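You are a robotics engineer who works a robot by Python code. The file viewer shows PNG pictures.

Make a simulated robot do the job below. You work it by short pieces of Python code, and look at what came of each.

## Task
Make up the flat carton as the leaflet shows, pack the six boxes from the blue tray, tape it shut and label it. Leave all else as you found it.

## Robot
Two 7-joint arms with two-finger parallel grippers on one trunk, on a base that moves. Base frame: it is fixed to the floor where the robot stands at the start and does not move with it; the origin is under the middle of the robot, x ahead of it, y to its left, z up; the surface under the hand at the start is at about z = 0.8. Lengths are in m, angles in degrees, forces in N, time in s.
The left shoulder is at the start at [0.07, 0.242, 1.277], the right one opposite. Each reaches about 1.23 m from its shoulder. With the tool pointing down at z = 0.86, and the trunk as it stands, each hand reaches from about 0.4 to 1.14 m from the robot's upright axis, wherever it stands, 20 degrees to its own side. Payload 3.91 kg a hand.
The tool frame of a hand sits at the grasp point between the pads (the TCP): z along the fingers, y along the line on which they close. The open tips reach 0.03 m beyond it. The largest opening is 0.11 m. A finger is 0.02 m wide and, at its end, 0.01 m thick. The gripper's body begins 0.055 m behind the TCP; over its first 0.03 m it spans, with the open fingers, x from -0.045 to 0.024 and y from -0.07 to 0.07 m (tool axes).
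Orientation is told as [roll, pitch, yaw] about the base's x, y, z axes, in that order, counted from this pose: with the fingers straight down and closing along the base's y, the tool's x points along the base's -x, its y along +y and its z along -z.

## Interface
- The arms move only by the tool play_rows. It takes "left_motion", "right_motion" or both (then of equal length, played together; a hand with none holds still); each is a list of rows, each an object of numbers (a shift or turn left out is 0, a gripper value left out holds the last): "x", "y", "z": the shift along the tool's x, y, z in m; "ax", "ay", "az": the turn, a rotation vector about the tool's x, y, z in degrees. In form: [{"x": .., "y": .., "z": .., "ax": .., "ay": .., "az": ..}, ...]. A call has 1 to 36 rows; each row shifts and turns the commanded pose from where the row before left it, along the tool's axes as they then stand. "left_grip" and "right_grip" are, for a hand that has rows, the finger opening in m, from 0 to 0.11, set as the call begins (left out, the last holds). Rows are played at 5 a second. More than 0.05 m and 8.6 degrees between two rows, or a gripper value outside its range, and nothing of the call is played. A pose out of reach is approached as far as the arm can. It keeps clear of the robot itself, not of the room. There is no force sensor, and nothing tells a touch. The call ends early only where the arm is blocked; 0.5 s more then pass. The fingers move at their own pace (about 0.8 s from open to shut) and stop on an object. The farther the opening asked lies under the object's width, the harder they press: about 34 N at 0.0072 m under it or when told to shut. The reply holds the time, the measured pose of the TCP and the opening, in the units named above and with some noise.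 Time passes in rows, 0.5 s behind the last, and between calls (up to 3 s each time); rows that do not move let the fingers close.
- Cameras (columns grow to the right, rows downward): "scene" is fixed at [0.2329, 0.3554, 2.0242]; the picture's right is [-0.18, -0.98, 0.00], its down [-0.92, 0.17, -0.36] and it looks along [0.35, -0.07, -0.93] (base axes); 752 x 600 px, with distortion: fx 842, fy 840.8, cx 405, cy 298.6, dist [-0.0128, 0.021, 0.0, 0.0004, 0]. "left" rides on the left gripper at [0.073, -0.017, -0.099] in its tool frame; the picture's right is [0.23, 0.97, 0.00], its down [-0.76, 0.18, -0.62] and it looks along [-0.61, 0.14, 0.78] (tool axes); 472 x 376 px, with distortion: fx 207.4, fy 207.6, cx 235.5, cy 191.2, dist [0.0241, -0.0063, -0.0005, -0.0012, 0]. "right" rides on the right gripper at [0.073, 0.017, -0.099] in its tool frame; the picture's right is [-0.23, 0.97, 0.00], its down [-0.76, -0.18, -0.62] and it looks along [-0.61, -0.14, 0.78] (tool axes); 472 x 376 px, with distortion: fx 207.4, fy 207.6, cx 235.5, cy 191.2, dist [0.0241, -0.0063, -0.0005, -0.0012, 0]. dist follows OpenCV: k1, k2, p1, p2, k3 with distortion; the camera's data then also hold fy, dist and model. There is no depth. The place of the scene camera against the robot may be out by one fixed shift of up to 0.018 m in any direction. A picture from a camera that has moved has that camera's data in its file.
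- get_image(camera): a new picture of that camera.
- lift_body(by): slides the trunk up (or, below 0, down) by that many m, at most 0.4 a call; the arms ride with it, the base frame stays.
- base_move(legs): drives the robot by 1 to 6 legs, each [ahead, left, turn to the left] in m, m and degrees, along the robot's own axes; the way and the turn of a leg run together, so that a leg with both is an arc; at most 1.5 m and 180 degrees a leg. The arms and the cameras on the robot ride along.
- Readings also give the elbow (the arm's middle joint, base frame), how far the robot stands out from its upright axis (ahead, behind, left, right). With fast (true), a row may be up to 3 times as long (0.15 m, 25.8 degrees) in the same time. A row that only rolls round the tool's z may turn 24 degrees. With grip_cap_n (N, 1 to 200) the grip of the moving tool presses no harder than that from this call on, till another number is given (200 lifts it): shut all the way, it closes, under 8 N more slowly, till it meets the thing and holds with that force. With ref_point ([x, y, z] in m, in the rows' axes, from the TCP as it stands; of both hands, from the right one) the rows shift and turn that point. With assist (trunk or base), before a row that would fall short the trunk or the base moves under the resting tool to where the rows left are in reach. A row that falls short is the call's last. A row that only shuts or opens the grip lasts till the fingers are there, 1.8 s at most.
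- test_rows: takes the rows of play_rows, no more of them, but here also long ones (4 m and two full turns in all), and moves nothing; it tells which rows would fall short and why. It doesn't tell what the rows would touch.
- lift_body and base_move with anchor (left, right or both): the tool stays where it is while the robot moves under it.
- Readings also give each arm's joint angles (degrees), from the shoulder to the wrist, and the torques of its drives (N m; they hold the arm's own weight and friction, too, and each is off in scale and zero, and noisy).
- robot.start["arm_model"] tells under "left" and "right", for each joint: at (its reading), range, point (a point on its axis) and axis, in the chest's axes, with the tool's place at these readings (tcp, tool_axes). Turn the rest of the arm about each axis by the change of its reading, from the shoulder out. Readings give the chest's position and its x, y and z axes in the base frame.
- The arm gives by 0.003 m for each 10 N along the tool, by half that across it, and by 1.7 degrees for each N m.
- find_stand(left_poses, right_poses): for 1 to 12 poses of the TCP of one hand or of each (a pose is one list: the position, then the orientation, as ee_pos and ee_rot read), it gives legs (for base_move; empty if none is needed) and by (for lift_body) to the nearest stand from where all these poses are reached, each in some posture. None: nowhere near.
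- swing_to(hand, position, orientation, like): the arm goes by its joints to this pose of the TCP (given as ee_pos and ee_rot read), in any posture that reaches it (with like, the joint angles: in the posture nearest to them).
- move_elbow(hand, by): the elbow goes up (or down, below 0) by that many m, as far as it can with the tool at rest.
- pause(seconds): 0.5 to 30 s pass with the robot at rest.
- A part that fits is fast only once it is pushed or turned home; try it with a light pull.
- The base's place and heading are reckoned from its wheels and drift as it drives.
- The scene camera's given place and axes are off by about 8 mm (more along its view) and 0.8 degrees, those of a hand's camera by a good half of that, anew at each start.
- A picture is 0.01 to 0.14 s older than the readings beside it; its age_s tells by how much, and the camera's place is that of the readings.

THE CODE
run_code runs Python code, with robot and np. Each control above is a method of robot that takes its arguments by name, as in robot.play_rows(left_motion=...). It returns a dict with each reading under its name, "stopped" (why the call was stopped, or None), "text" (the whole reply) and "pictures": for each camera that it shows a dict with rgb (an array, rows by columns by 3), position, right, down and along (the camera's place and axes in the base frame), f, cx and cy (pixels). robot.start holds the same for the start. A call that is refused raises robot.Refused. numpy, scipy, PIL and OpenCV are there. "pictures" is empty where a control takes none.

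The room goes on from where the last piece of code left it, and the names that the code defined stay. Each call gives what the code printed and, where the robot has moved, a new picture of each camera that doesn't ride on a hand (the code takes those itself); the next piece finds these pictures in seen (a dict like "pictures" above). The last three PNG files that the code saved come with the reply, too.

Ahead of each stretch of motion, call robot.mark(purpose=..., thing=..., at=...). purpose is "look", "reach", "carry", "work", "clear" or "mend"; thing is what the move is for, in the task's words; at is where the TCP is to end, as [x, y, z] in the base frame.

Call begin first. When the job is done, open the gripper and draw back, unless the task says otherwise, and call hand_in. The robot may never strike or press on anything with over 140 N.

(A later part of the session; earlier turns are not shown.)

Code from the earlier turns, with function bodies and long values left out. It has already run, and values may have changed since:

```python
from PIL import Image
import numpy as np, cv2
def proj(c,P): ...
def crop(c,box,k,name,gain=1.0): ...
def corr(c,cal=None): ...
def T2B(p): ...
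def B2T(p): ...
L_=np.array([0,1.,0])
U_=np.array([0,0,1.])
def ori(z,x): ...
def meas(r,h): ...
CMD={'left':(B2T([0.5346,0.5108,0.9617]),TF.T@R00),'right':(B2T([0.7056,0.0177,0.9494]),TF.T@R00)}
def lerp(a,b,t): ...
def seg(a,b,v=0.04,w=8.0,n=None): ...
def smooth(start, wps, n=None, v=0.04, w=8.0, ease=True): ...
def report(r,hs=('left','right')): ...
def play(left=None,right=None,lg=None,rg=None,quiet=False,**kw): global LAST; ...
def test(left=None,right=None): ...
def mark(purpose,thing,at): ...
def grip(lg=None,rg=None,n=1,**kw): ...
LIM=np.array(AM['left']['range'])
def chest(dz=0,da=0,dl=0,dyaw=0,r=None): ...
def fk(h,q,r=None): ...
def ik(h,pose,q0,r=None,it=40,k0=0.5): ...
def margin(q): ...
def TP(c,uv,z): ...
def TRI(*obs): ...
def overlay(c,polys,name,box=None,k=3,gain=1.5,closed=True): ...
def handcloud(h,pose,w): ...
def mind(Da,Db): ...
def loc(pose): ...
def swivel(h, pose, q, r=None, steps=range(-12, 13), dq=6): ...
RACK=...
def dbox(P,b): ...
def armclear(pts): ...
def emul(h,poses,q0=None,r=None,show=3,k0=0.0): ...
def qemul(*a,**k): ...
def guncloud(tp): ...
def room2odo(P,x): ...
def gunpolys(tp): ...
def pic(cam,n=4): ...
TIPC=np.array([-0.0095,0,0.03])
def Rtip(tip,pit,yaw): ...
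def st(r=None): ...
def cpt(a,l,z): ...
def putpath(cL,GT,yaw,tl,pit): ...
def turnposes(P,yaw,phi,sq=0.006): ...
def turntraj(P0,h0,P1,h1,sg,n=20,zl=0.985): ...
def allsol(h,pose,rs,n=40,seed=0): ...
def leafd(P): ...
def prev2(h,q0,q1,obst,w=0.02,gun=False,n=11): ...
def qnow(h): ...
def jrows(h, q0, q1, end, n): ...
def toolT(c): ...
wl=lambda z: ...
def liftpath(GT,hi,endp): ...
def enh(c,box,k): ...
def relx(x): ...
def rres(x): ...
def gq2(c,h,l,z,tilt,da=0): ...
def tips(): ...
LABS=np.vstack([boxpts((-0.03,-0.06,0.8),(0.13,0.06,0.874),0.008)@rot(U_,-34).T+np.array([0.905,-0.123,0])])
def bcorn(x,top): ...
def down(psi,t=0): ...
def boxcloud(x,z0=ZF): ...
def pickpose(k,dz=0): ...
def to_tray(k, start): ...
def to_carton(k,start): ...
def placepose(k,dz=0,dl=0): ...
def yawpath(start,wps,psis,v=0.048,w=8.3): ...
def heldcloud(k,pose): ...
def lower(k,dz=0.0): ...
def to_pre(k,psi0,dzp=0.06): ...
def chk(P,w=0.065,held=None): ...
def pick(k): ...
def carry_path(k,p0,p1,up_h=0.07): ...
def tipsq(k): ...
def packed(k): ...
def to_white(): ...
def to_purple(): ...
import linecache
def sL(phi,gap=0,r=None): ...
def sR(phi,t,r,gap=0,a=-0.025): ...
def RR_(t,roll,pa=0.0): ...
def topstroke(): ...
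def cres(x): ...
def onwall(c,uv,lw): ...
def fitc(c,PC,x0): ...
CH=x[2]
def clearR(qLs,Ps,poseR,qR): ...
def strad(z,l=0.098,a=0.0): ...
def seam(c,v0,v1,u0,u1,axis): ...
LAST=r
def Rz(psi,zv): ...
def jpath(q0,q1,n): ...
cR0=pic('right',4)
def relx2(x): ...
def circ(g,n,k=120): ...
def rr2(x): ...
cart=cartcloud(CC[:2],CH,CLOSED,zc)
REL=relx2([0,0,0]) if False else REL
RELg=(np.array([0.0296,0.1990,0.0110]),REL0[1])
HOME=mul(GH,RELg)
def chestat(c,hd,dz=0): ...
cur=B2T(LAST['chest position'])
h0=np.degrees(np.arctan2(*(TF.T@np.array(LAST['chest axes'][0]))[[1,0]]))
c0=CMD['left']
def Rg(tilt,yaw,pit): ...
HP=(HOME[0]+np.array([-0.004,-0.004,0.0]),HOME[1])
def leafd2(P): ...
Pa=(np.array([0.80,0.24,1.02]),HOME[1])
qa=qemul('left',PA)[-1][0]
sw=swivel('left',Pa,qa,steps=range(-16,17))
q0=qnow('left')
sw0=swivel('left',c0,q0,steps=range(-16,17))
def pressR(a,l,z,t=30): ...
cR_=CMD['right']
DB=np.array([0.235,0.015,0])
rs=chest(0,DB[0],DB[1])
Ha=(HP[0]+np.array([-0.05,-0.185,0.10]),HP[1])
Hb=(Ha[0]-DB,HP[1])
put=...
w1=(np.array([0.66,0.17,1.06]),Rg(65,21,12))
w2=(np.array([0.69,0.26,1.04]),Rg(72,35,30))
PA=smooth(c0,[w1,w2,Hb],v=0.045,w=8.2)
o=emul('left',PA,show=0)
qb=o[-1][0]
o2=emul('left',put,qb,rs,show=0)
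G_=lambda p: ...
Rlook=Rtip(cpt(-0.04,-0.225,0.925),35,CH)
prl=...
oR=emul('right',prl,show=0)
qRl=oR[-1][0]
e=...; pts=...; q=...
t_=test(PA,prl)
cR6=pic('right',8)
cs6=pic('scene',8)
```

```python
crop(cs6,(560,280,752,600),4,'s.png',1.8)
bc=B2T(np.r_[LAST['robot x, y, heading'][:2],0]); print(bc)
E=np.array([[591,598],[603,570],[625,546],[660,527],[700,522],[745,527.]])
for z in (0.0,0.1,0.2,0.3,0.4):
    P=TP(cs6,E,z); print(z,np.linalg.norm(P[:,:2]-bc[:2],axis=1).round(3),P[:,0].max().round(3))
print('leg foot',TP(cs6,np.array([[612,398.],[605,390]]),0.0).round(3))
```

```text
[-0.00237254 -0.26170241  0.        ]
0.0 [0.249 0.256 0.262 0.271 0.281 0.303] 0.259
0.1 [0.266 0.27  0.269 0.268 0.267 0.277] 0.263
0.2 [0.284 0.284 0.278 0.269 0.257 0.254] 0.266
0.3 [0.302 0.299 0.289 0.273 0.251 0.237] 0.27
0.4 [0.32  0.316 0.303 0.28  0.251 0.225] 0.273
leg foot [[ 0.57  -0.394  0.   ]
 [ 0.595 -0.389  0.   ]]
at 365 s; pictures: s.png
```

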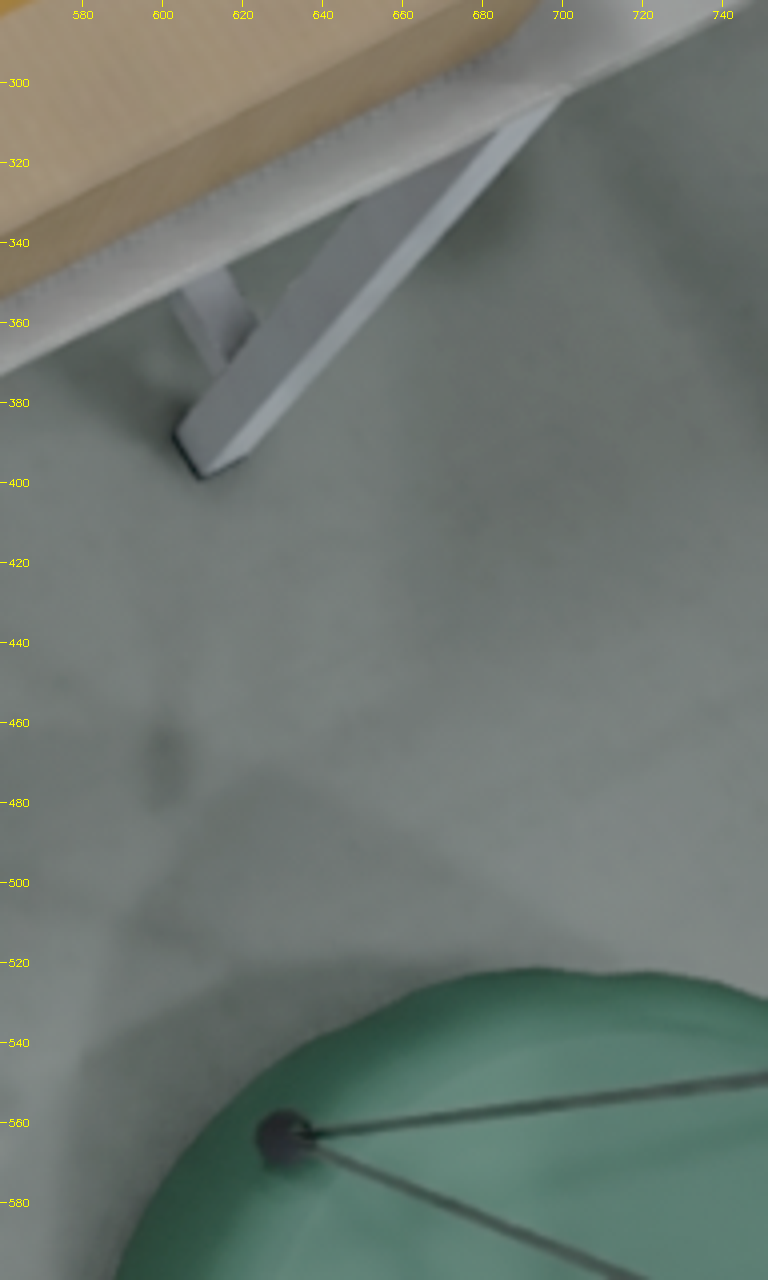

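```python
hd=np.radians(h0); leg=[float(DB[0]*np.cos(hd)+DB[1]*np.sin(hd)),float(-DB[0]*np.sin(hd)+DB[1]*np.cos(hd)),0.0]; print(leg)
pts=fk('left',qnow('left'))[2]; print('ride',min(armclear(pts+DB*t) for t in np.linspace(0,1,8)))
rb=LAST; CMDb=dict(CMD)
r=robot.base_move(legs=[leg]); LAST=r; print(r['stopped'],r['robot x, y, heading'],rb['robot x, y, heading'])
for h in ('left','right'):
    m0=meas(rb,h); m1=meas(r,h); CMD[h]=(CMDb[h][0]+m1[0]-m0[0],m1[1]@m0[1].T@CMDb[h][1])
report(r); print(armclear(fk('left',qnow('left'))[2]))
cs7=pic('scene',8); cL7=pic('left',4); cR7=pic('right',6)
RELs=REL; REL=RELg
overlay(cs6,gunpolys(meas(rb,'left')),'a.png',(180,335,360,450),6,1.3); overlay(cs7,gunpolys(meas(r,'left')),'b.png',(90,185,270,300),6,1.3); crop(cR7,(0,0,472,376),2,'r.png',1.4)
```

```text
[0.23393800397231698, 0.026888850801925268, 0.0]
ride (np.float64(0.041), 'upright')
None [0.3007, -0.1711, 13.7] [0.0717, -0.2517, 13.7]
left p [0.8818 0.4585 0.9362] err mm [ 0.2  1.3 -0.8] rot err [ 0.1 -0.2 -0.2] w 0.0217 q [76.5, 80.6, -113.1, 82.7, 117.2, -51.9, -93.0] tq [23.44, 12.43, 15.33, -0.01, 0.2, -0.5, -0.07] elb [0.46 0.51 1.42]
right p [ 0.8541 -0.3967  0.95  ] err mm [ 1.2 -0.   1.1] rot err [-0.1  0.1  0.1] w 0.0 q [18.1, 41.1, -59.2, 122.7, -14.1, -68.3, -111.3] tq [21.02, 12.22, 7.88, 16.07, -0.81, 0.56, 0.51] elb [ 0.43 -0.83  1.06]
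t 367.8 stopped None chest [0.3105, -0.1635, 1.4592]
(np.float64(0.04), 'upright')
at 368 s; pictures: scene, a.png, b.png, r.png
```

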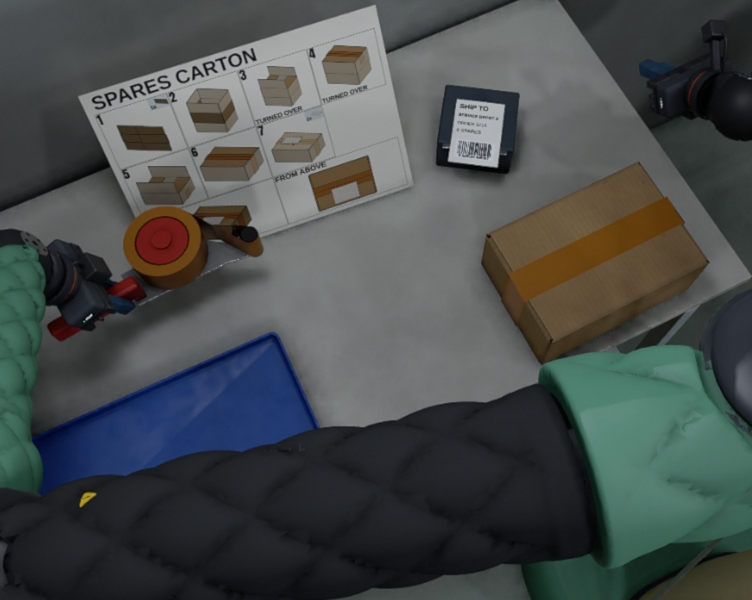

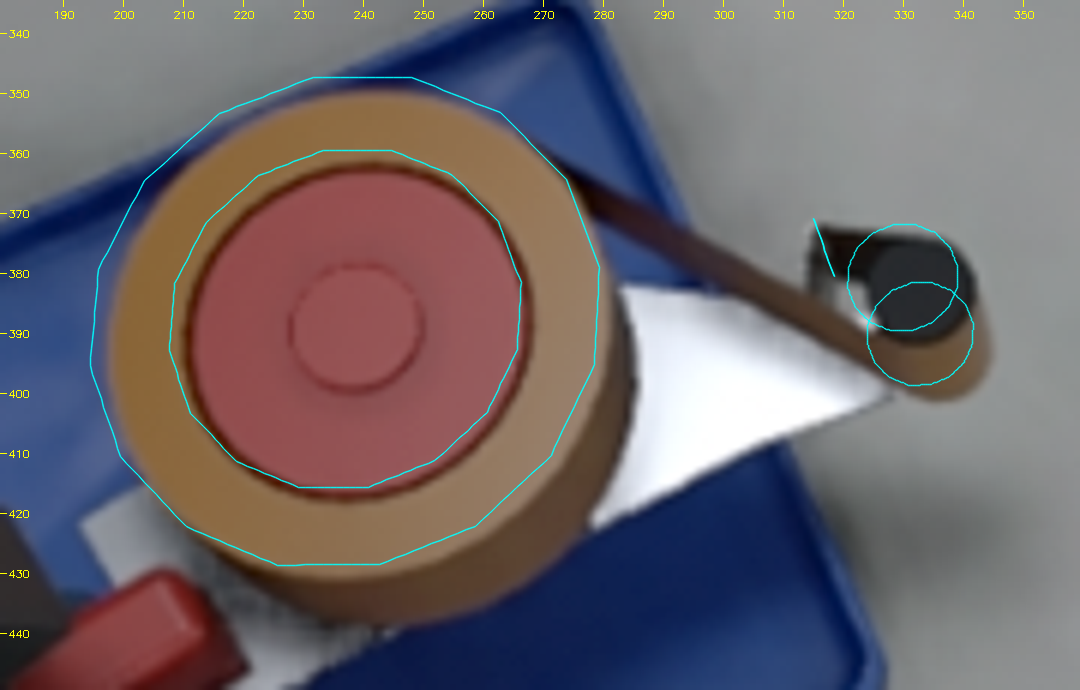

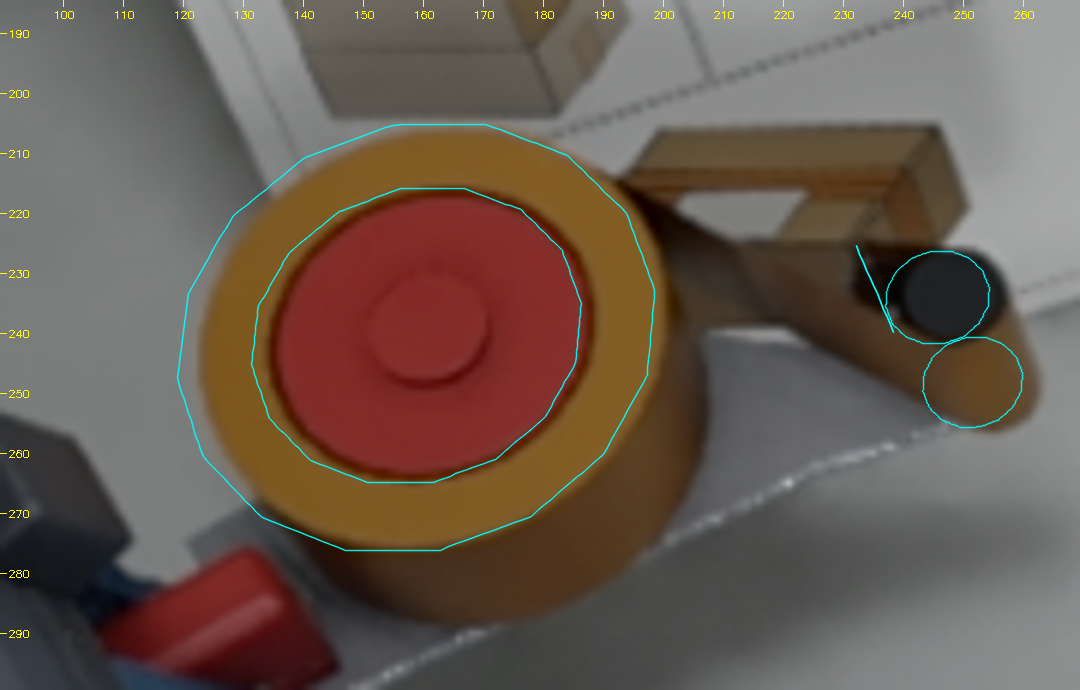

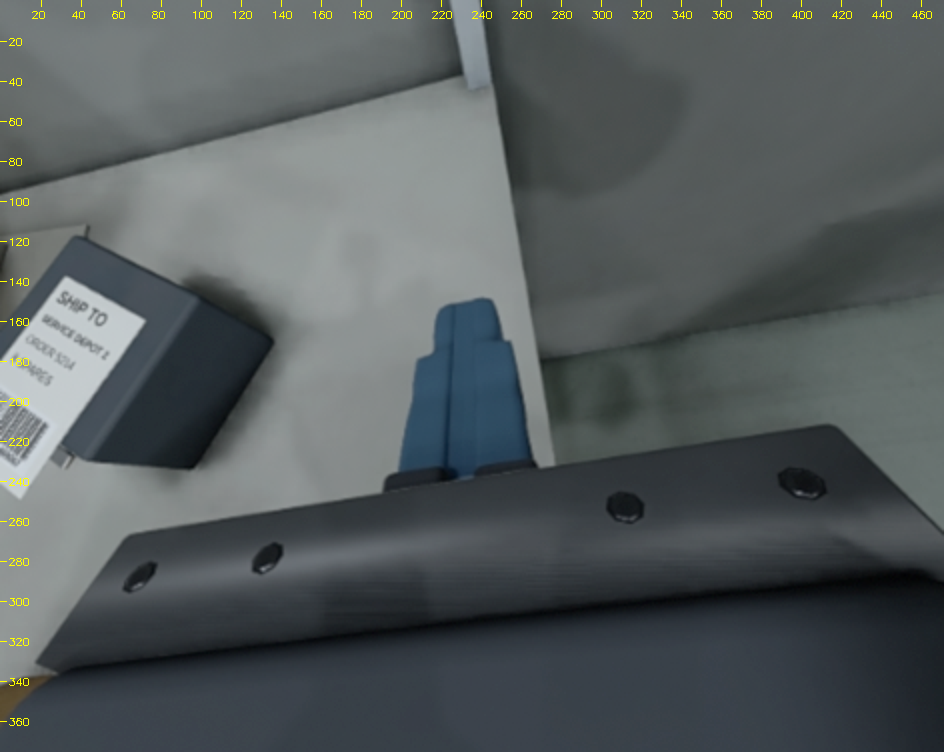

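```python
HP=(HOME[0]+np.array([-0.003,0.002,0.0]),HOME[1])
put=smooth(CMD['left'],[(HP[0]+np.array([-0.030,-0.06,0.07]),HP[1]),(HP[0]+np.array([-0.004,0,0.035]),HP[1]),(HP[0]+U_*0.008,HP[1])],v=0.04)+[(HP[0]+U_*0.003,HP[1]),(HP[0]+U_*0.0015,HP[1])]
o=emul('left',put,show=2); print('leaf',[round(leafd2(G_(p)),3) for p in put])
t_=test(put); assert 'every row' in t_['text']
r=play(put)
cL8=pic('left',4); cs8=pic('scene',6)
crop(cL8,(0,0,472,376),2,'l.png',1.4); overlay(cs8,gunpolys(HOME),'s.png',(0,220,200,380),6,1.3)
```

```text
0 [  75.   79. -113.   78.  121.  -53.  -97.] err 0.000 m 34 elb [0.48 0.51 1.41] (np.float64(0.041), 'beam_hi')
2 [  72.   76. -112.   65.  128.  -56. -108.] err 0.000 m 35 elb [0.5  0.5  1.39] (np.float64(0.04), 'beam_hi')
4 [  66.   68. -111.   46.  138.  -62. -120.] err 0.000 m 26 elb [0.55 0.47 1.35] (np.float64(0.068), 'upright')
6 [  58.   59. -108.   27.  145.  -68. -129.] err 0.000 m 19 elb [0.6  0.42 1.28] (np.float64(0.124), 'upright')
8 [  57.   58. -108.   24.  146.  -68. -130.] err 0.000 m 18 elb [0.6  0.42 1.28] (np.float64(0.129), 'upright')
left min clearance (np.float64(0.039), 'beam_hi') at 1 min margin 18 max err 0.000
leaf [np.float64(0.03), np.float64(0.031), np.float64(0.046), np.float64(0.068), np.float64(0.067), np.float64(0.059), np.float64(0.054), np.float64(0.053), np.float64(0.053)]
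every row is in reach
left p [0.9253 0.6481 0.8388] err mm [ 0.   2.6 -0.7] rot err [-0.1 -0.5 -0. ] w 0.0217 q [57.0, 60.6, -104.2, 29.7, 141.7, -66.4, -128.1] tq [29.8, 26.84, 6.5, -7.06, 0.05, -1.13, -0.12] elb [0.59 0.43 1.29]
t 369.8 stopped None chest [0.3099, -0.1635, 1.4598]
at 370 s; pictures: scene, l.png, s.png
```

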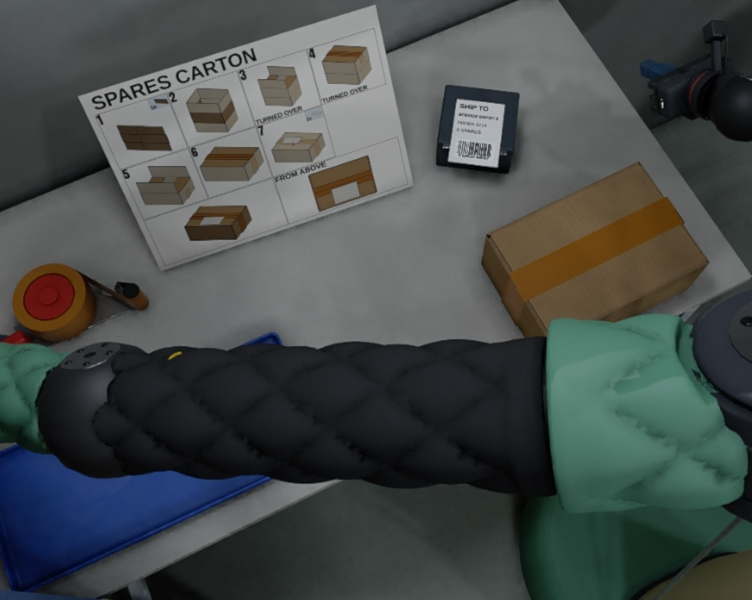

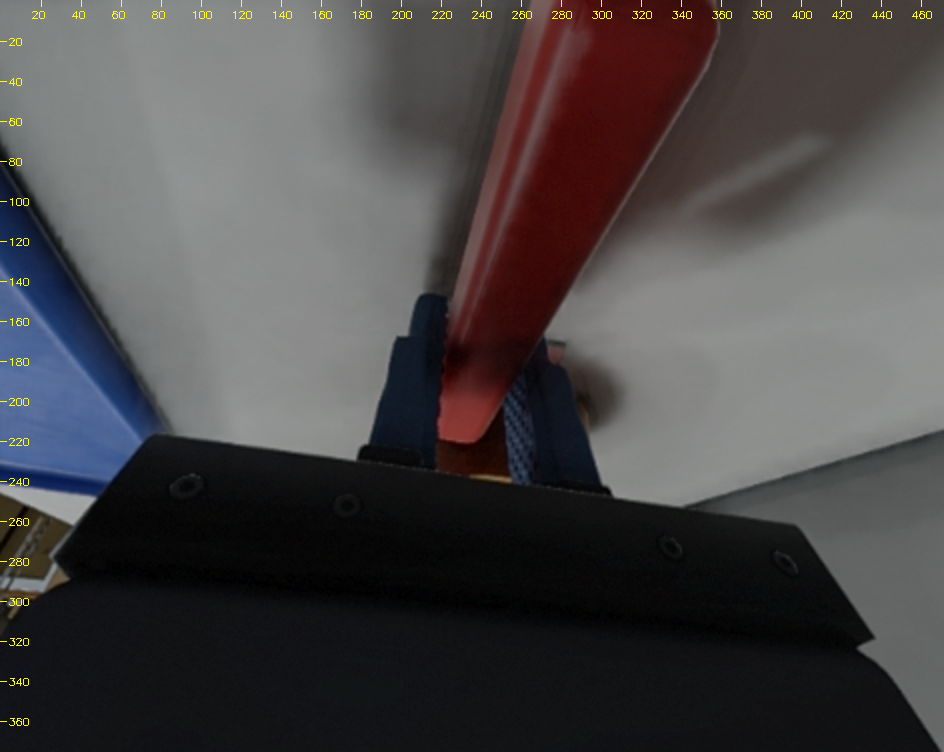

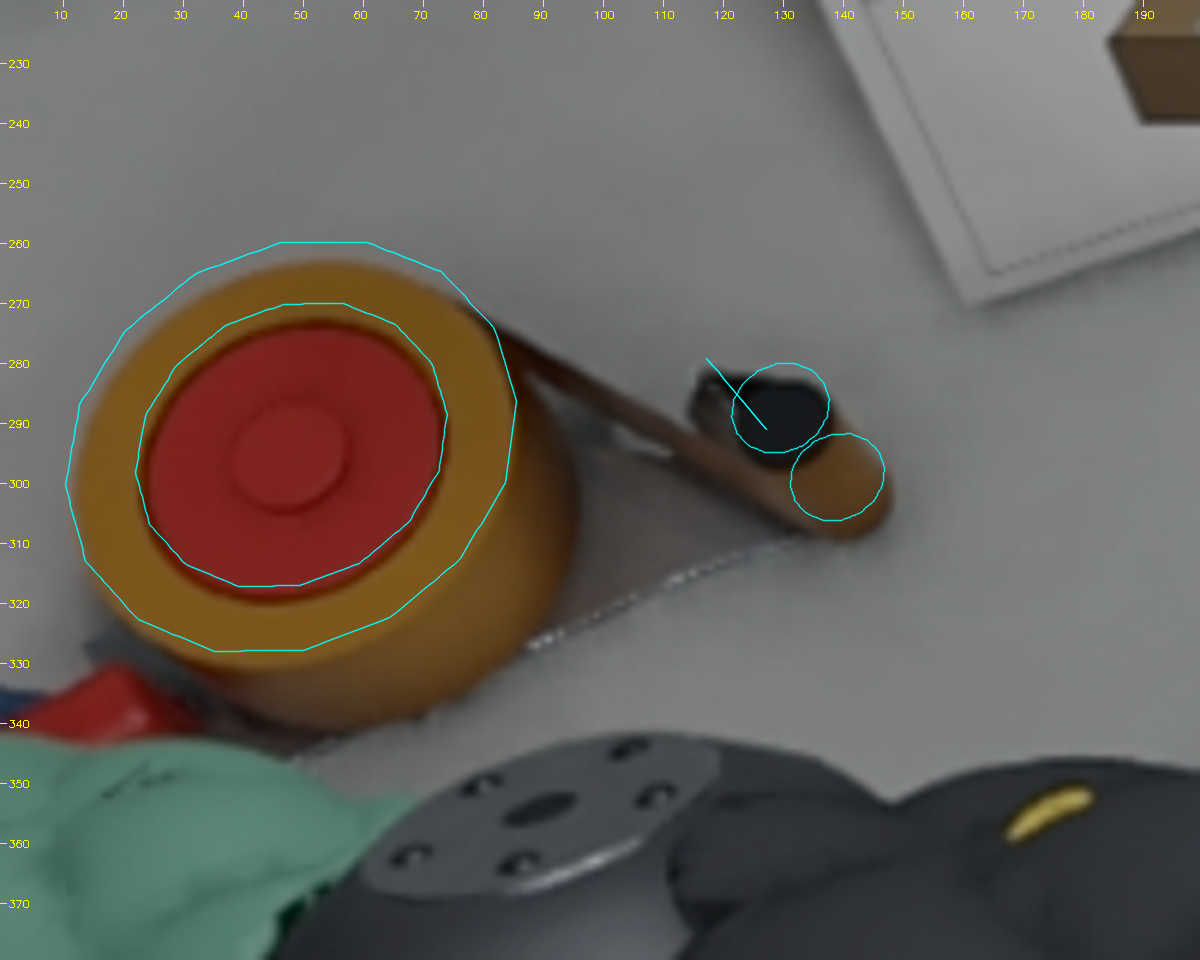

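```python
mark('clear','tape gun (let go)',HP[0]-0.07*HP[1][:,2])
r=grip(lg=0.05,quiet=True)
crop(cs8,(430,80,525,180),11,'s.png',1.3)
a=[np.array(Image.fromarray(np.clip(255*(c['rgb']/255.)**(1/1.3),0,255).astype(np.uint8)).crop(b).resize(((b[2]-b[0])*6,(b[3]-b[1])*6),Image.BICUBIC)) for c,b in ((cR0,(170,0,290,110)),(cR6,(0,0,140,110)))]
crop(cR0,(170,0,290,110),9,'a.png',1.3); crop(cR6,(0,0,140,110),9,'b.png',1.3)
```

```text
at 371 s; pictures: scene, s.png, a.png, b.png
```

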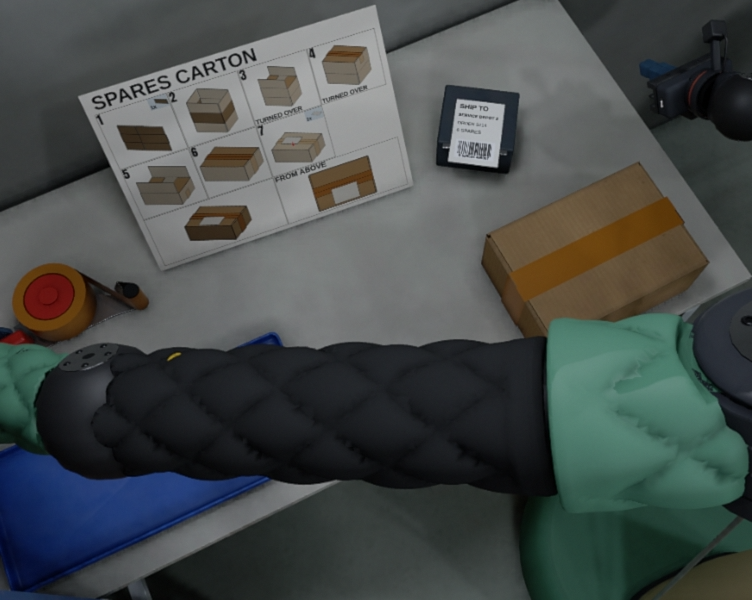

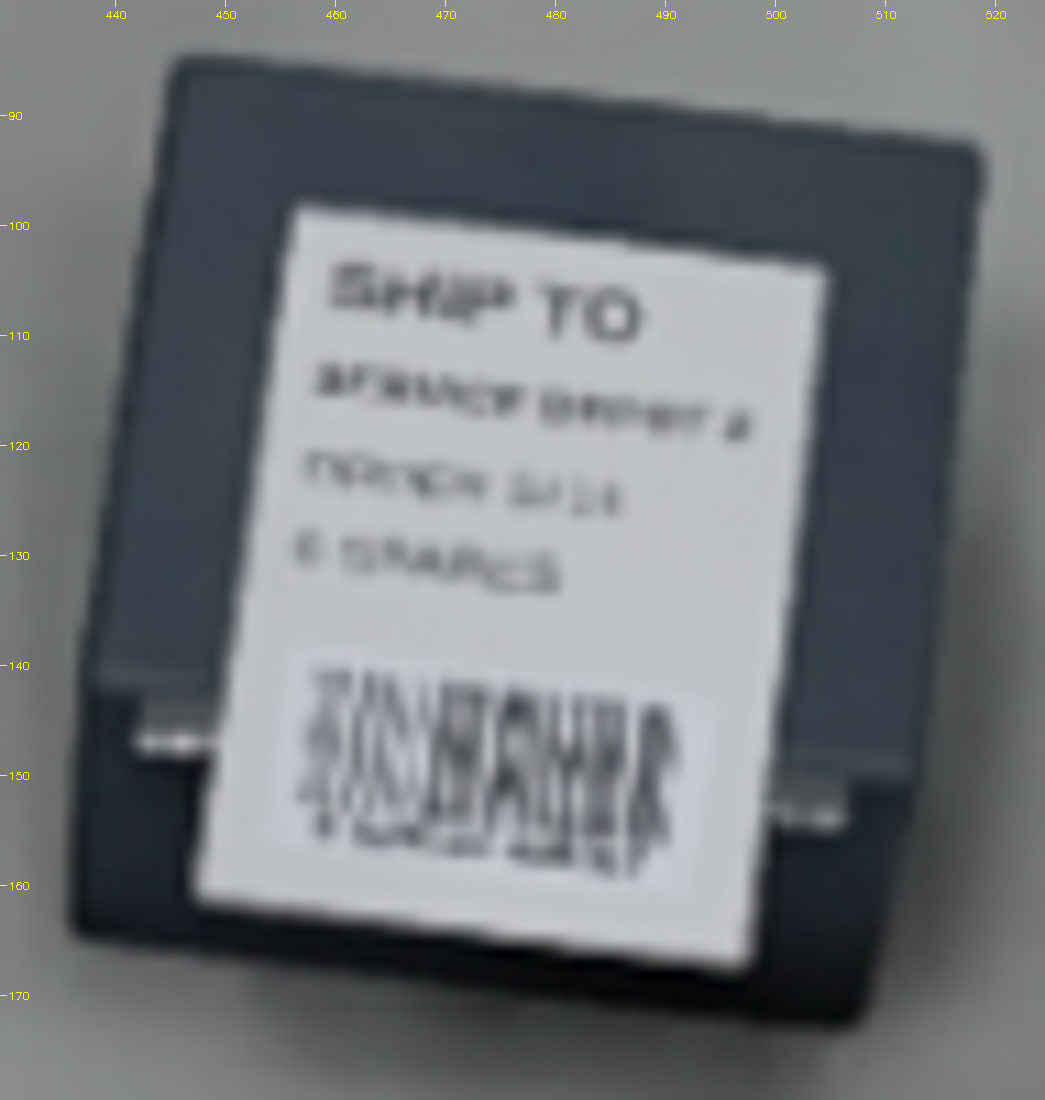

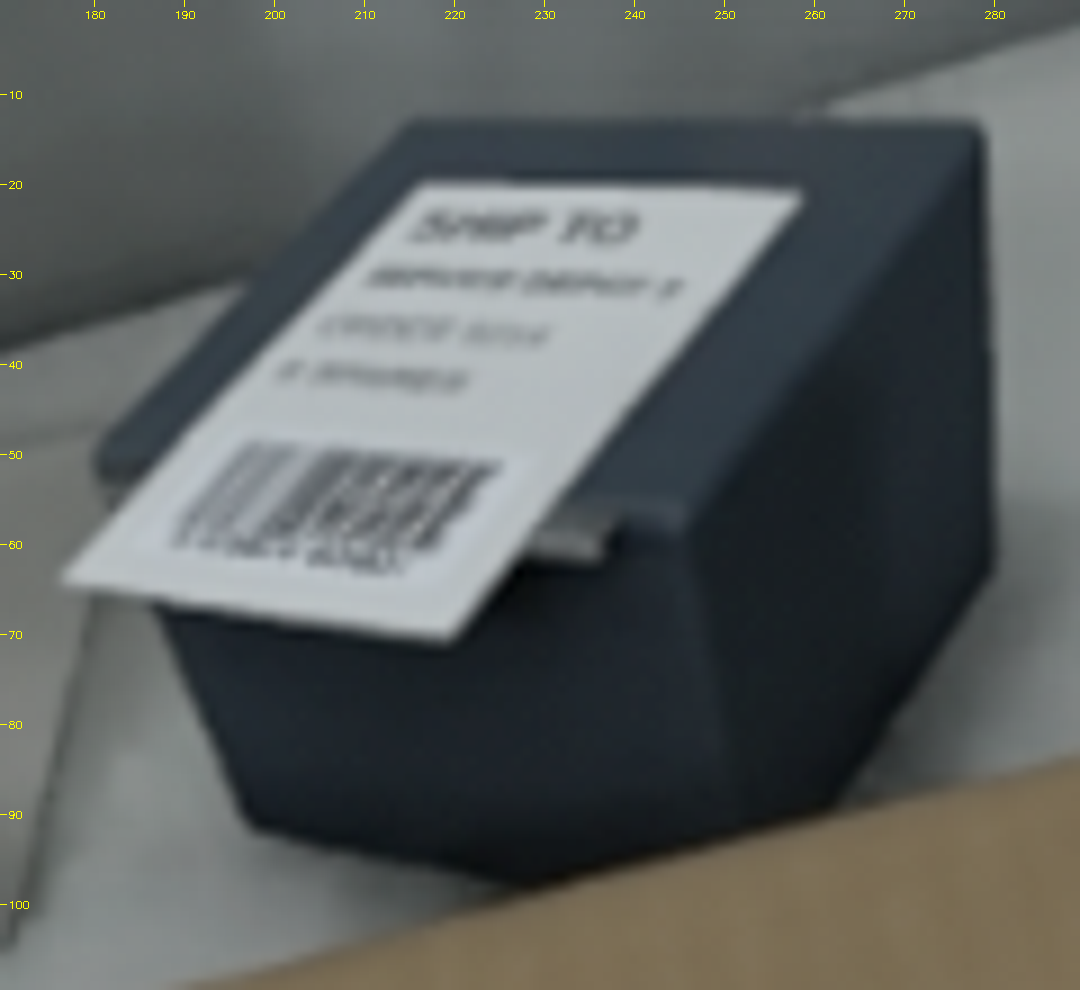

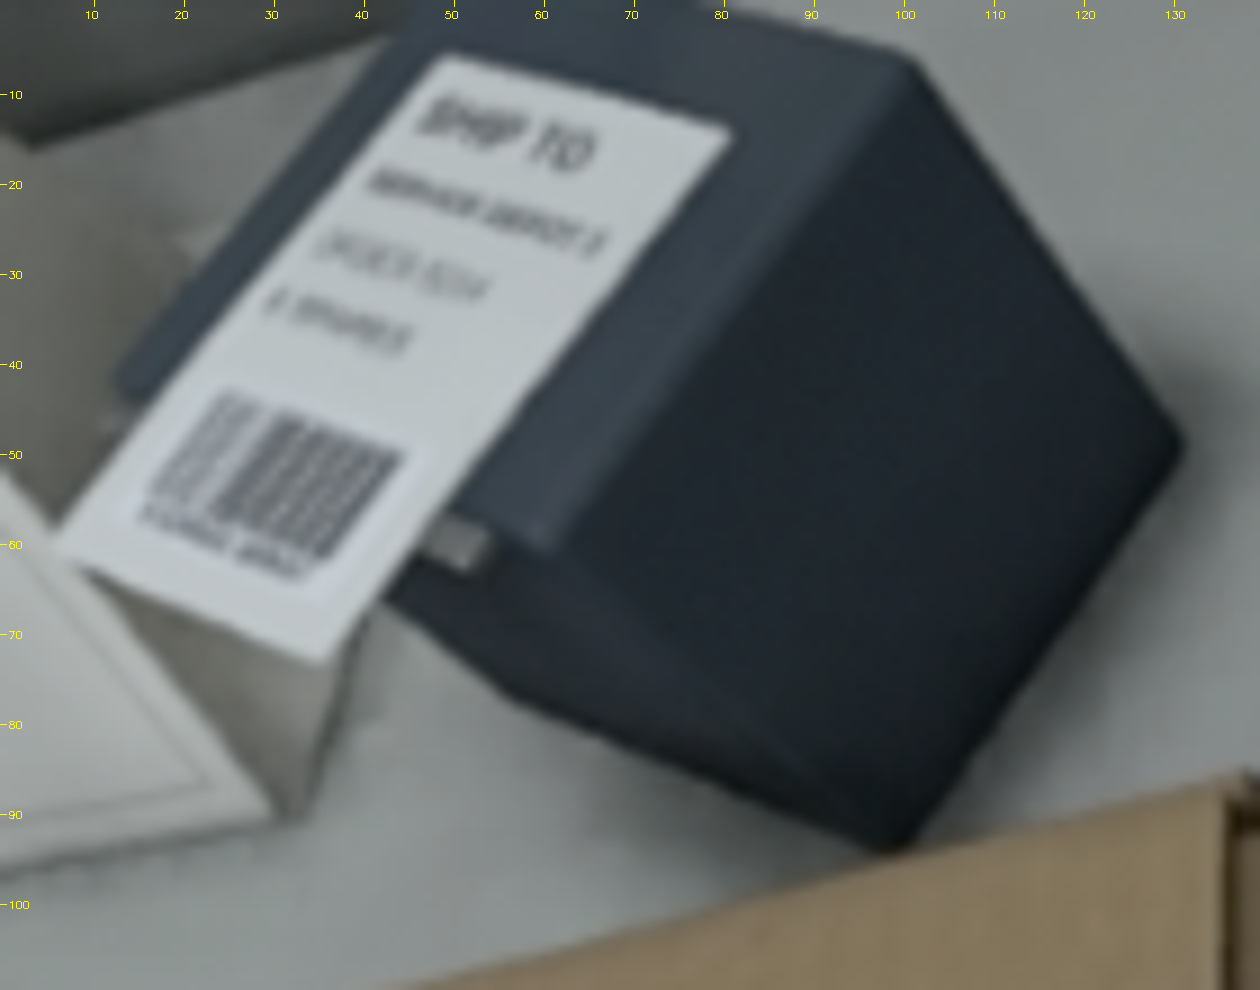

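```python
OB={'FL':((cs8,(446.9,161.2)),(cR0,(175.8,64.2)),(cR6,(4.5,59.8))),'FR':((cs8,(497.5,167.8)),(cR0,(219.8,70.8)),(cR6,(35.2,73.4))),
    'BL':((cs8,(456.6,98.0)),(cR0,(216,19.6)),(cR6,(48.5,5.3))),'BR':((cs8,(504.8,103.9)),(cR0,(258.8,20.8)),(cR6,(81,13.8))),
    'lipR':((cs8,(506.3,154.8)),(cR0,(236.2,61.5)),(cR6,(51.5,62.7))),'topFR':((cs8,(512,150)),(cR0,(245.5,57)),(cR6,(59.5,59.5))),'footFR':((cs8,(508,172.7)),(cR6,(99,94.5)))}
LB={}
for k,ob in OB.items():
    P,res=TRI(*ob); LB[k]=P; P2,_=TRI(*ob[1:]) if len(ob)>2 else (P,0); print(k,P.round(4),np.abs(res).max().round(1),'hand only',P2.round(4))
u=(LB['BL']+LB['BR']-LB['FL']-LB['FR'])/2; v=(LB['FL']+LB['BL']-LB['FR']-LB['BR'])/2
print('len %.4f wid %.4f'%(np.linalg.norm(u),np.linalg.norm(v)),'az',np.degrees(np.arctan2(u[1],u[0])).round(1),np.degrees(np.arctan2(v[1],v[0])).round(1),'slope',np.degrees(u[2]/np.linalg.norm(u)).round(1))
uh=u/np.linalg.norm(u); print('lip',(LB['lipR']-LB['FR'])@uh,'front',(LB['topFR']-LB['FR'])@uh)
print('R after move: predicted',proj(corr(cR7),T2B(np.array([LB['BL'],LB['BR'],LB['FR']]))).round(1))
crop(cR7,(0,110,140,260),7,'r.png',1.3)
# leaflet 'from above'
crop(cR0,(60,50,150,120),12,'a.png',1.2); crop(cs8,(300,145,385,220),12,'s.png',1.2)
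```

```text
FL [ 0.8991 -0.0695  0.8722] 1.6 hand only [ 0.9017 -0.069   0.8719]
FR [ 0.8541 -0.1335  0.8726] 1.5 hand only [ 0.8558 -0.1337  0.8727]
BL [ 0.9921 -0.1345  0.874 ] 0.8 hand only [ 0.9947 -0.134   0.8734]
BR [ 0.9493 -0.1981  0.8735] 1.1 hand only [ 0.9519 -0.1981  0.873 ]
lipR [ 0.8685 -0.1566  0.8711] 1.1 hand only [ 0.8706 -0.1564  0.8707]
topFR [ 0.8719 -0.169   0.871 ] 1.1 hand only [ 0.8728 -0.1695  0.8713]
footFR [ 0.8708 -0.1696  0.8006] 0.6 hand only [ 0.8708 -0.1696  0.8006]
len 0.1143 wid 0.0774 az -34.6 55.5 slope 0.7
lip 0.024907998301796665 front 0.03474970224758933
R after move: predicted [[ 31.4 134.1]
 [ 72.5 156.2]
 [ 10.3 246.1]]
at 371 s; pictures: r.png, a.png, s.png
```

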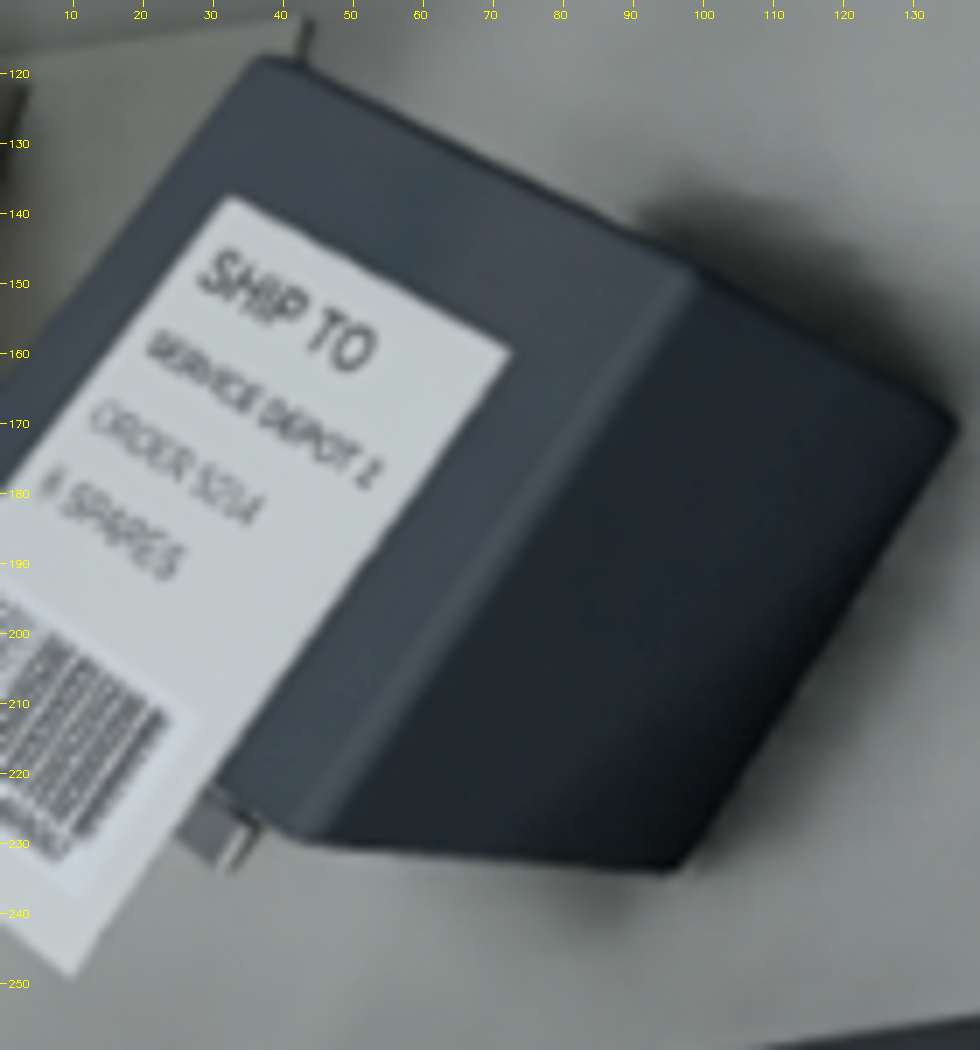

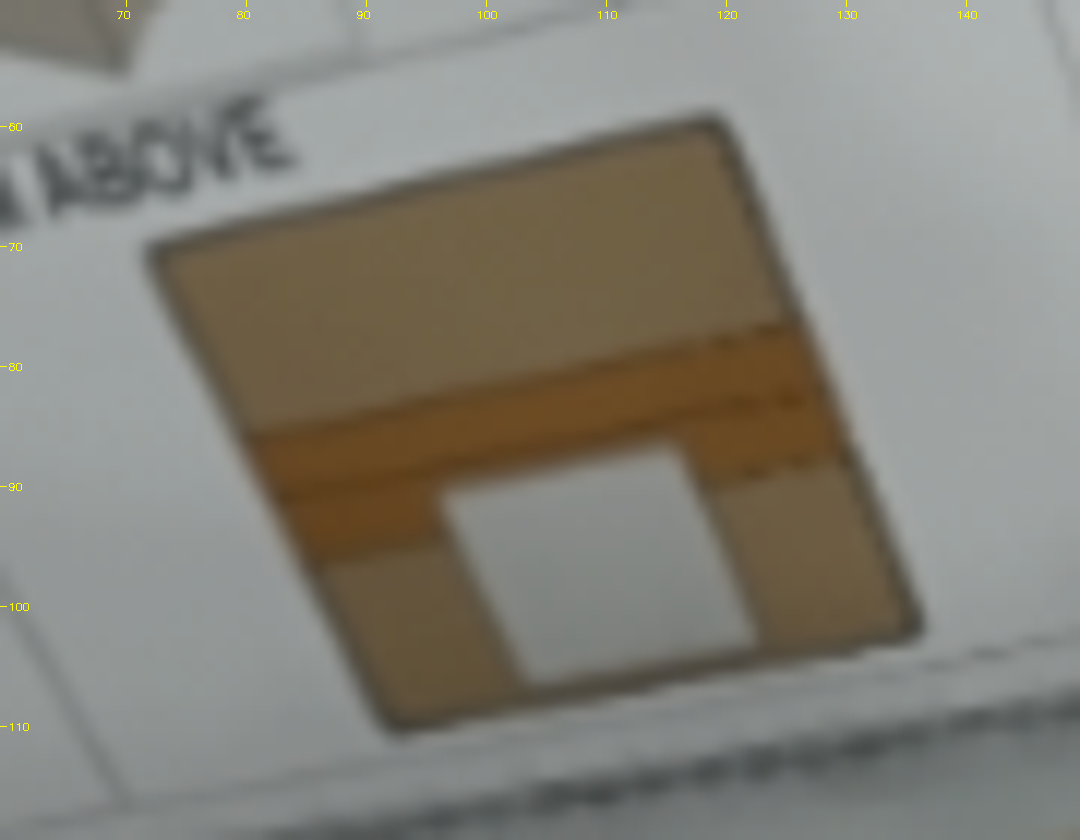

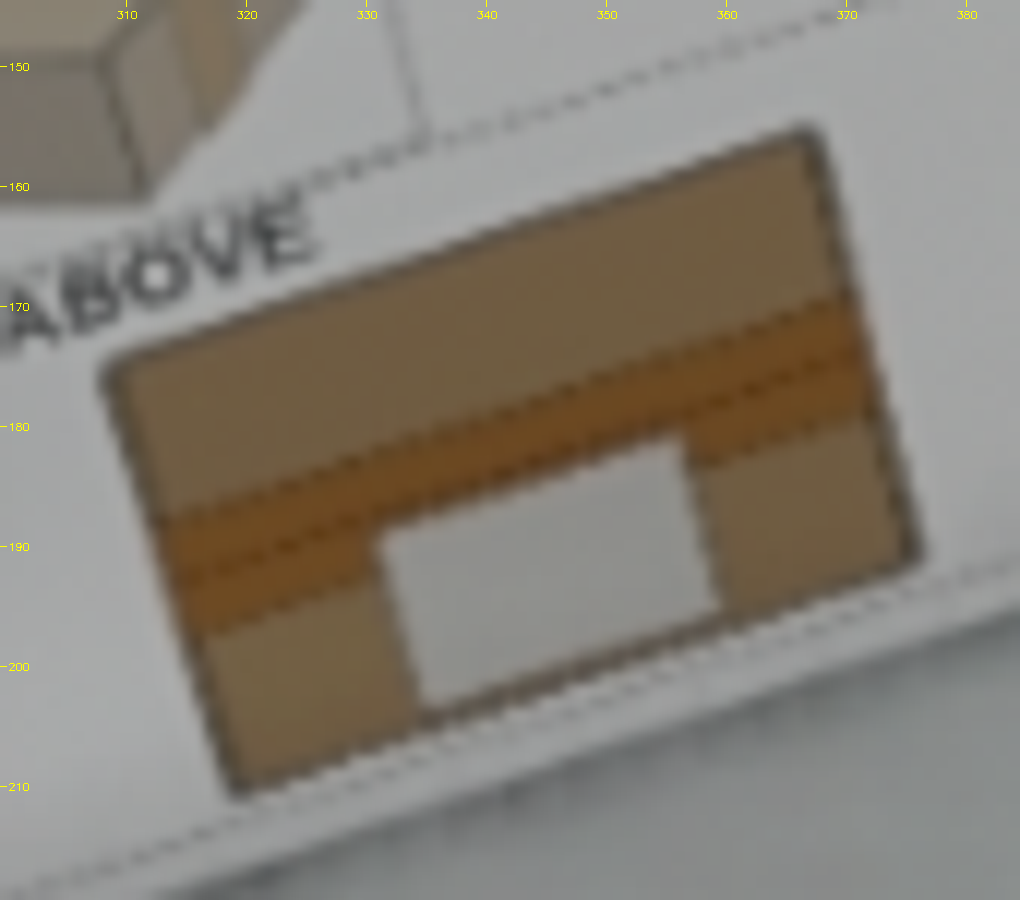

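```python
import inspect
cS=pic('scene',6); cL=pic('left'); cR=pic('right')
crop(cS,(0,0,752,600),2,'s.png',1.2); crop(cL,(0,0,472,376),2,'l.png',1.3); crop(cR,(0,0,472,376),2,'r.png',1.3)
report(LAST)
```

```text
left p [0.924  0.6464 0.8396] err mm [-1.3  0.9  0.1] rot err [-0.2 -0.2 -0. ] w 0.05 q [57.1, 60.9, -104.2, 30.4, 141.4, -66.2, -127.7] tq [28.3, 25.46, 5.88, -6.85, -0.08, -0.86, -0.2] elb [0.59 0.43 1.29]
right p [ 0.8531 -0.397   0.951 ] err mm [ 0.2 -0.3  2.1] rot err [-0.1  0.1  0.1] w 0.0 q [18.0, 41.2, -59.2, 122.8, -14.2, -68.3, -111.3] tq [21.61, 11.25, 9.56, 15.88, -0.63, 0.55, 0.3] elb [ 0.44 -0.83  1.06]
t 371.4 stopped None chest [0.3103, -0.1637, 1.4597]
at 371 s; pictures: s.png, l.png, r.png
```

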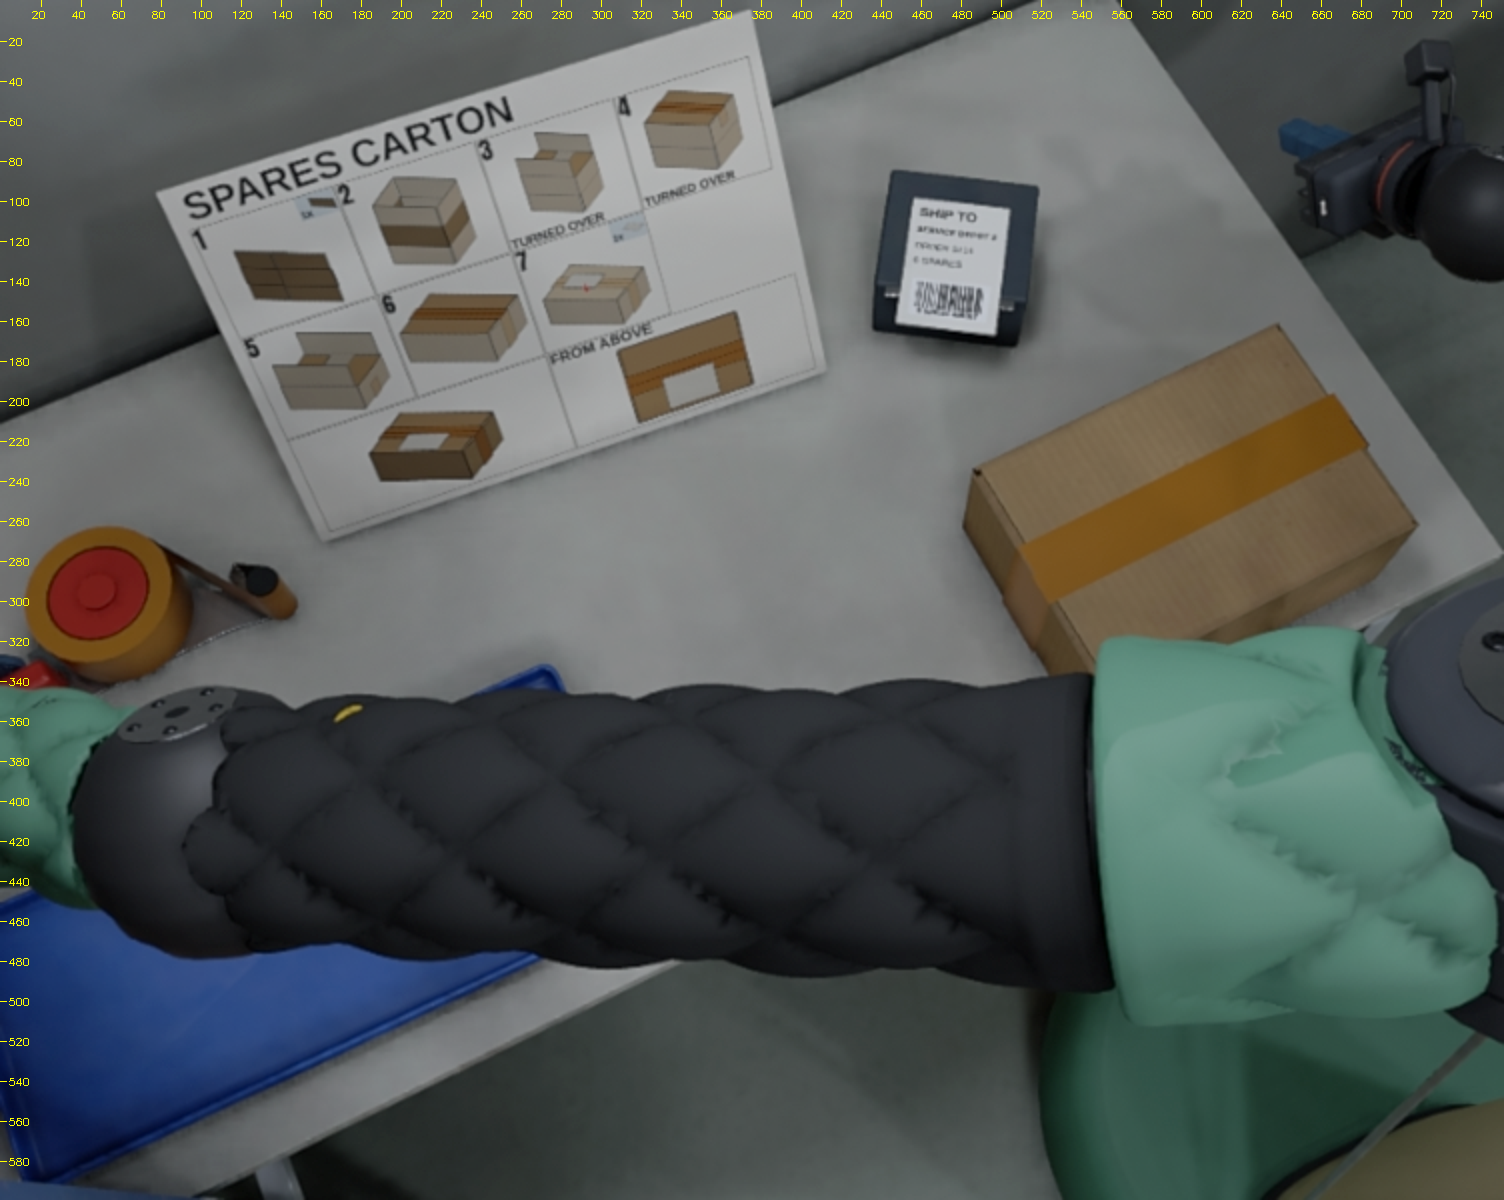

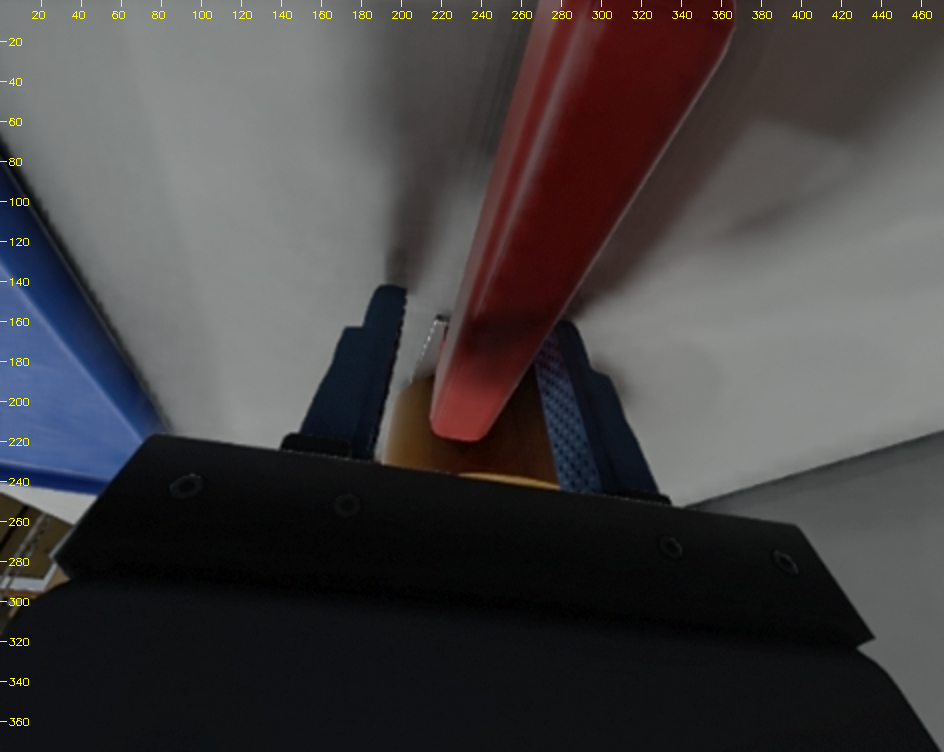

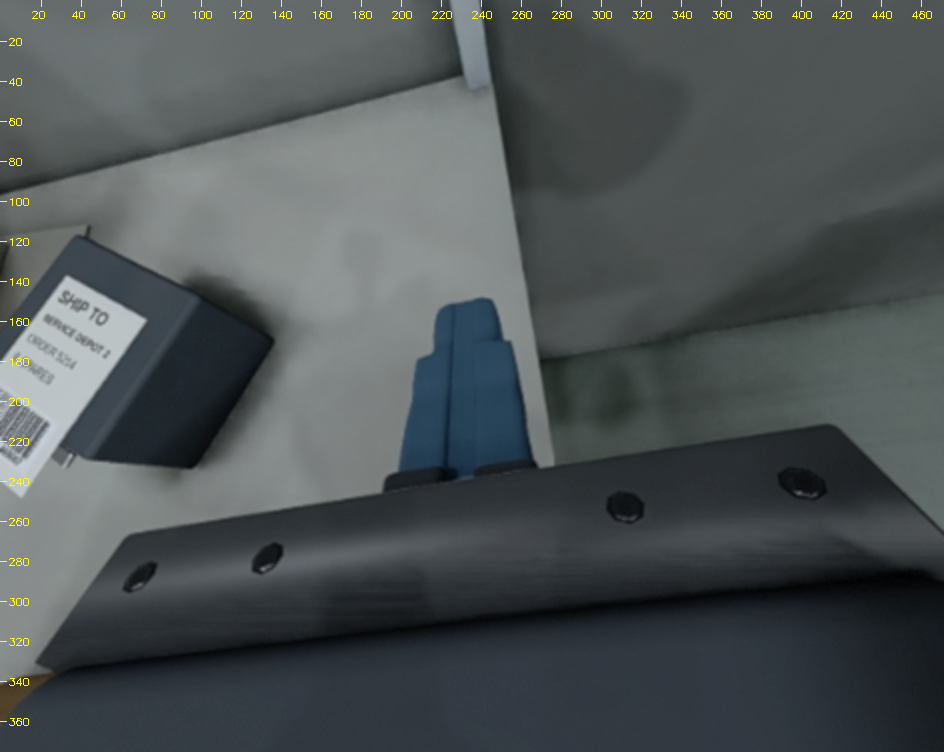

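```python
np.set_printoptions(precision=4,suppress=True,linewidth=150)
print(CMD['left']); print(CMD['right'])
crop(cS,(170,90,400,250),6,'a.png',1.3); crop(cS,(420,70,540,190),8,'b.png',1.5)
print(LIM)
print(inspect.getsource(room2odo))
print({k:v.shape for k,v in LABS.items()},{k:v.shape for k,v in cart.items()})
import linecache
ks=sorted([k for k in linecache.cache if k.startswith('code')],key=lambda s:int(s[4:]))
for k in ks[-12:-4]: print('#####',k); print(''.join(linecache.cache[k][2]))
```

```text
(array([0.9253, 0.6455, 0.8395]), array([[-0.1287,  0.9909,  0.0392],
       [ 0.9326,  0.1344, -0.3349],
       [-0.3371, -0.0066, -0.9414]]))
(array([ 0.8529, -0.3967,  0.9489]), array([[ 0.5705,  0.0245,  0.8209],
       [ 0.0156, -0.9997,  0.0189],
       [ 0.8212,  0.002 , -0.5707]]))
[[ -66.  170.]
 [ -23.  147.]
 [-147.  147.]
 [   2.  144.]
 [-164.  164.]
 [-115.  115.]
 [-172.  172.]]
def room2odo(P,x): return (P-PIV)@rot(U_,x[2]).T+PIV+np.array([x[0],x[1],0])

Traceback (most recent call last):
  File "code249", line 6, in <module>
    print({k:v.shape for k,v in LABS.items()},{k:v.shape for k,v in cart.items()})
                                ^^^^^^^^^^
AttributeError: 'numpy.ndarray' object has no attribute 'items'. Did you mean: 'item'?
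at 371 s; pictures: a.png, b.png
```

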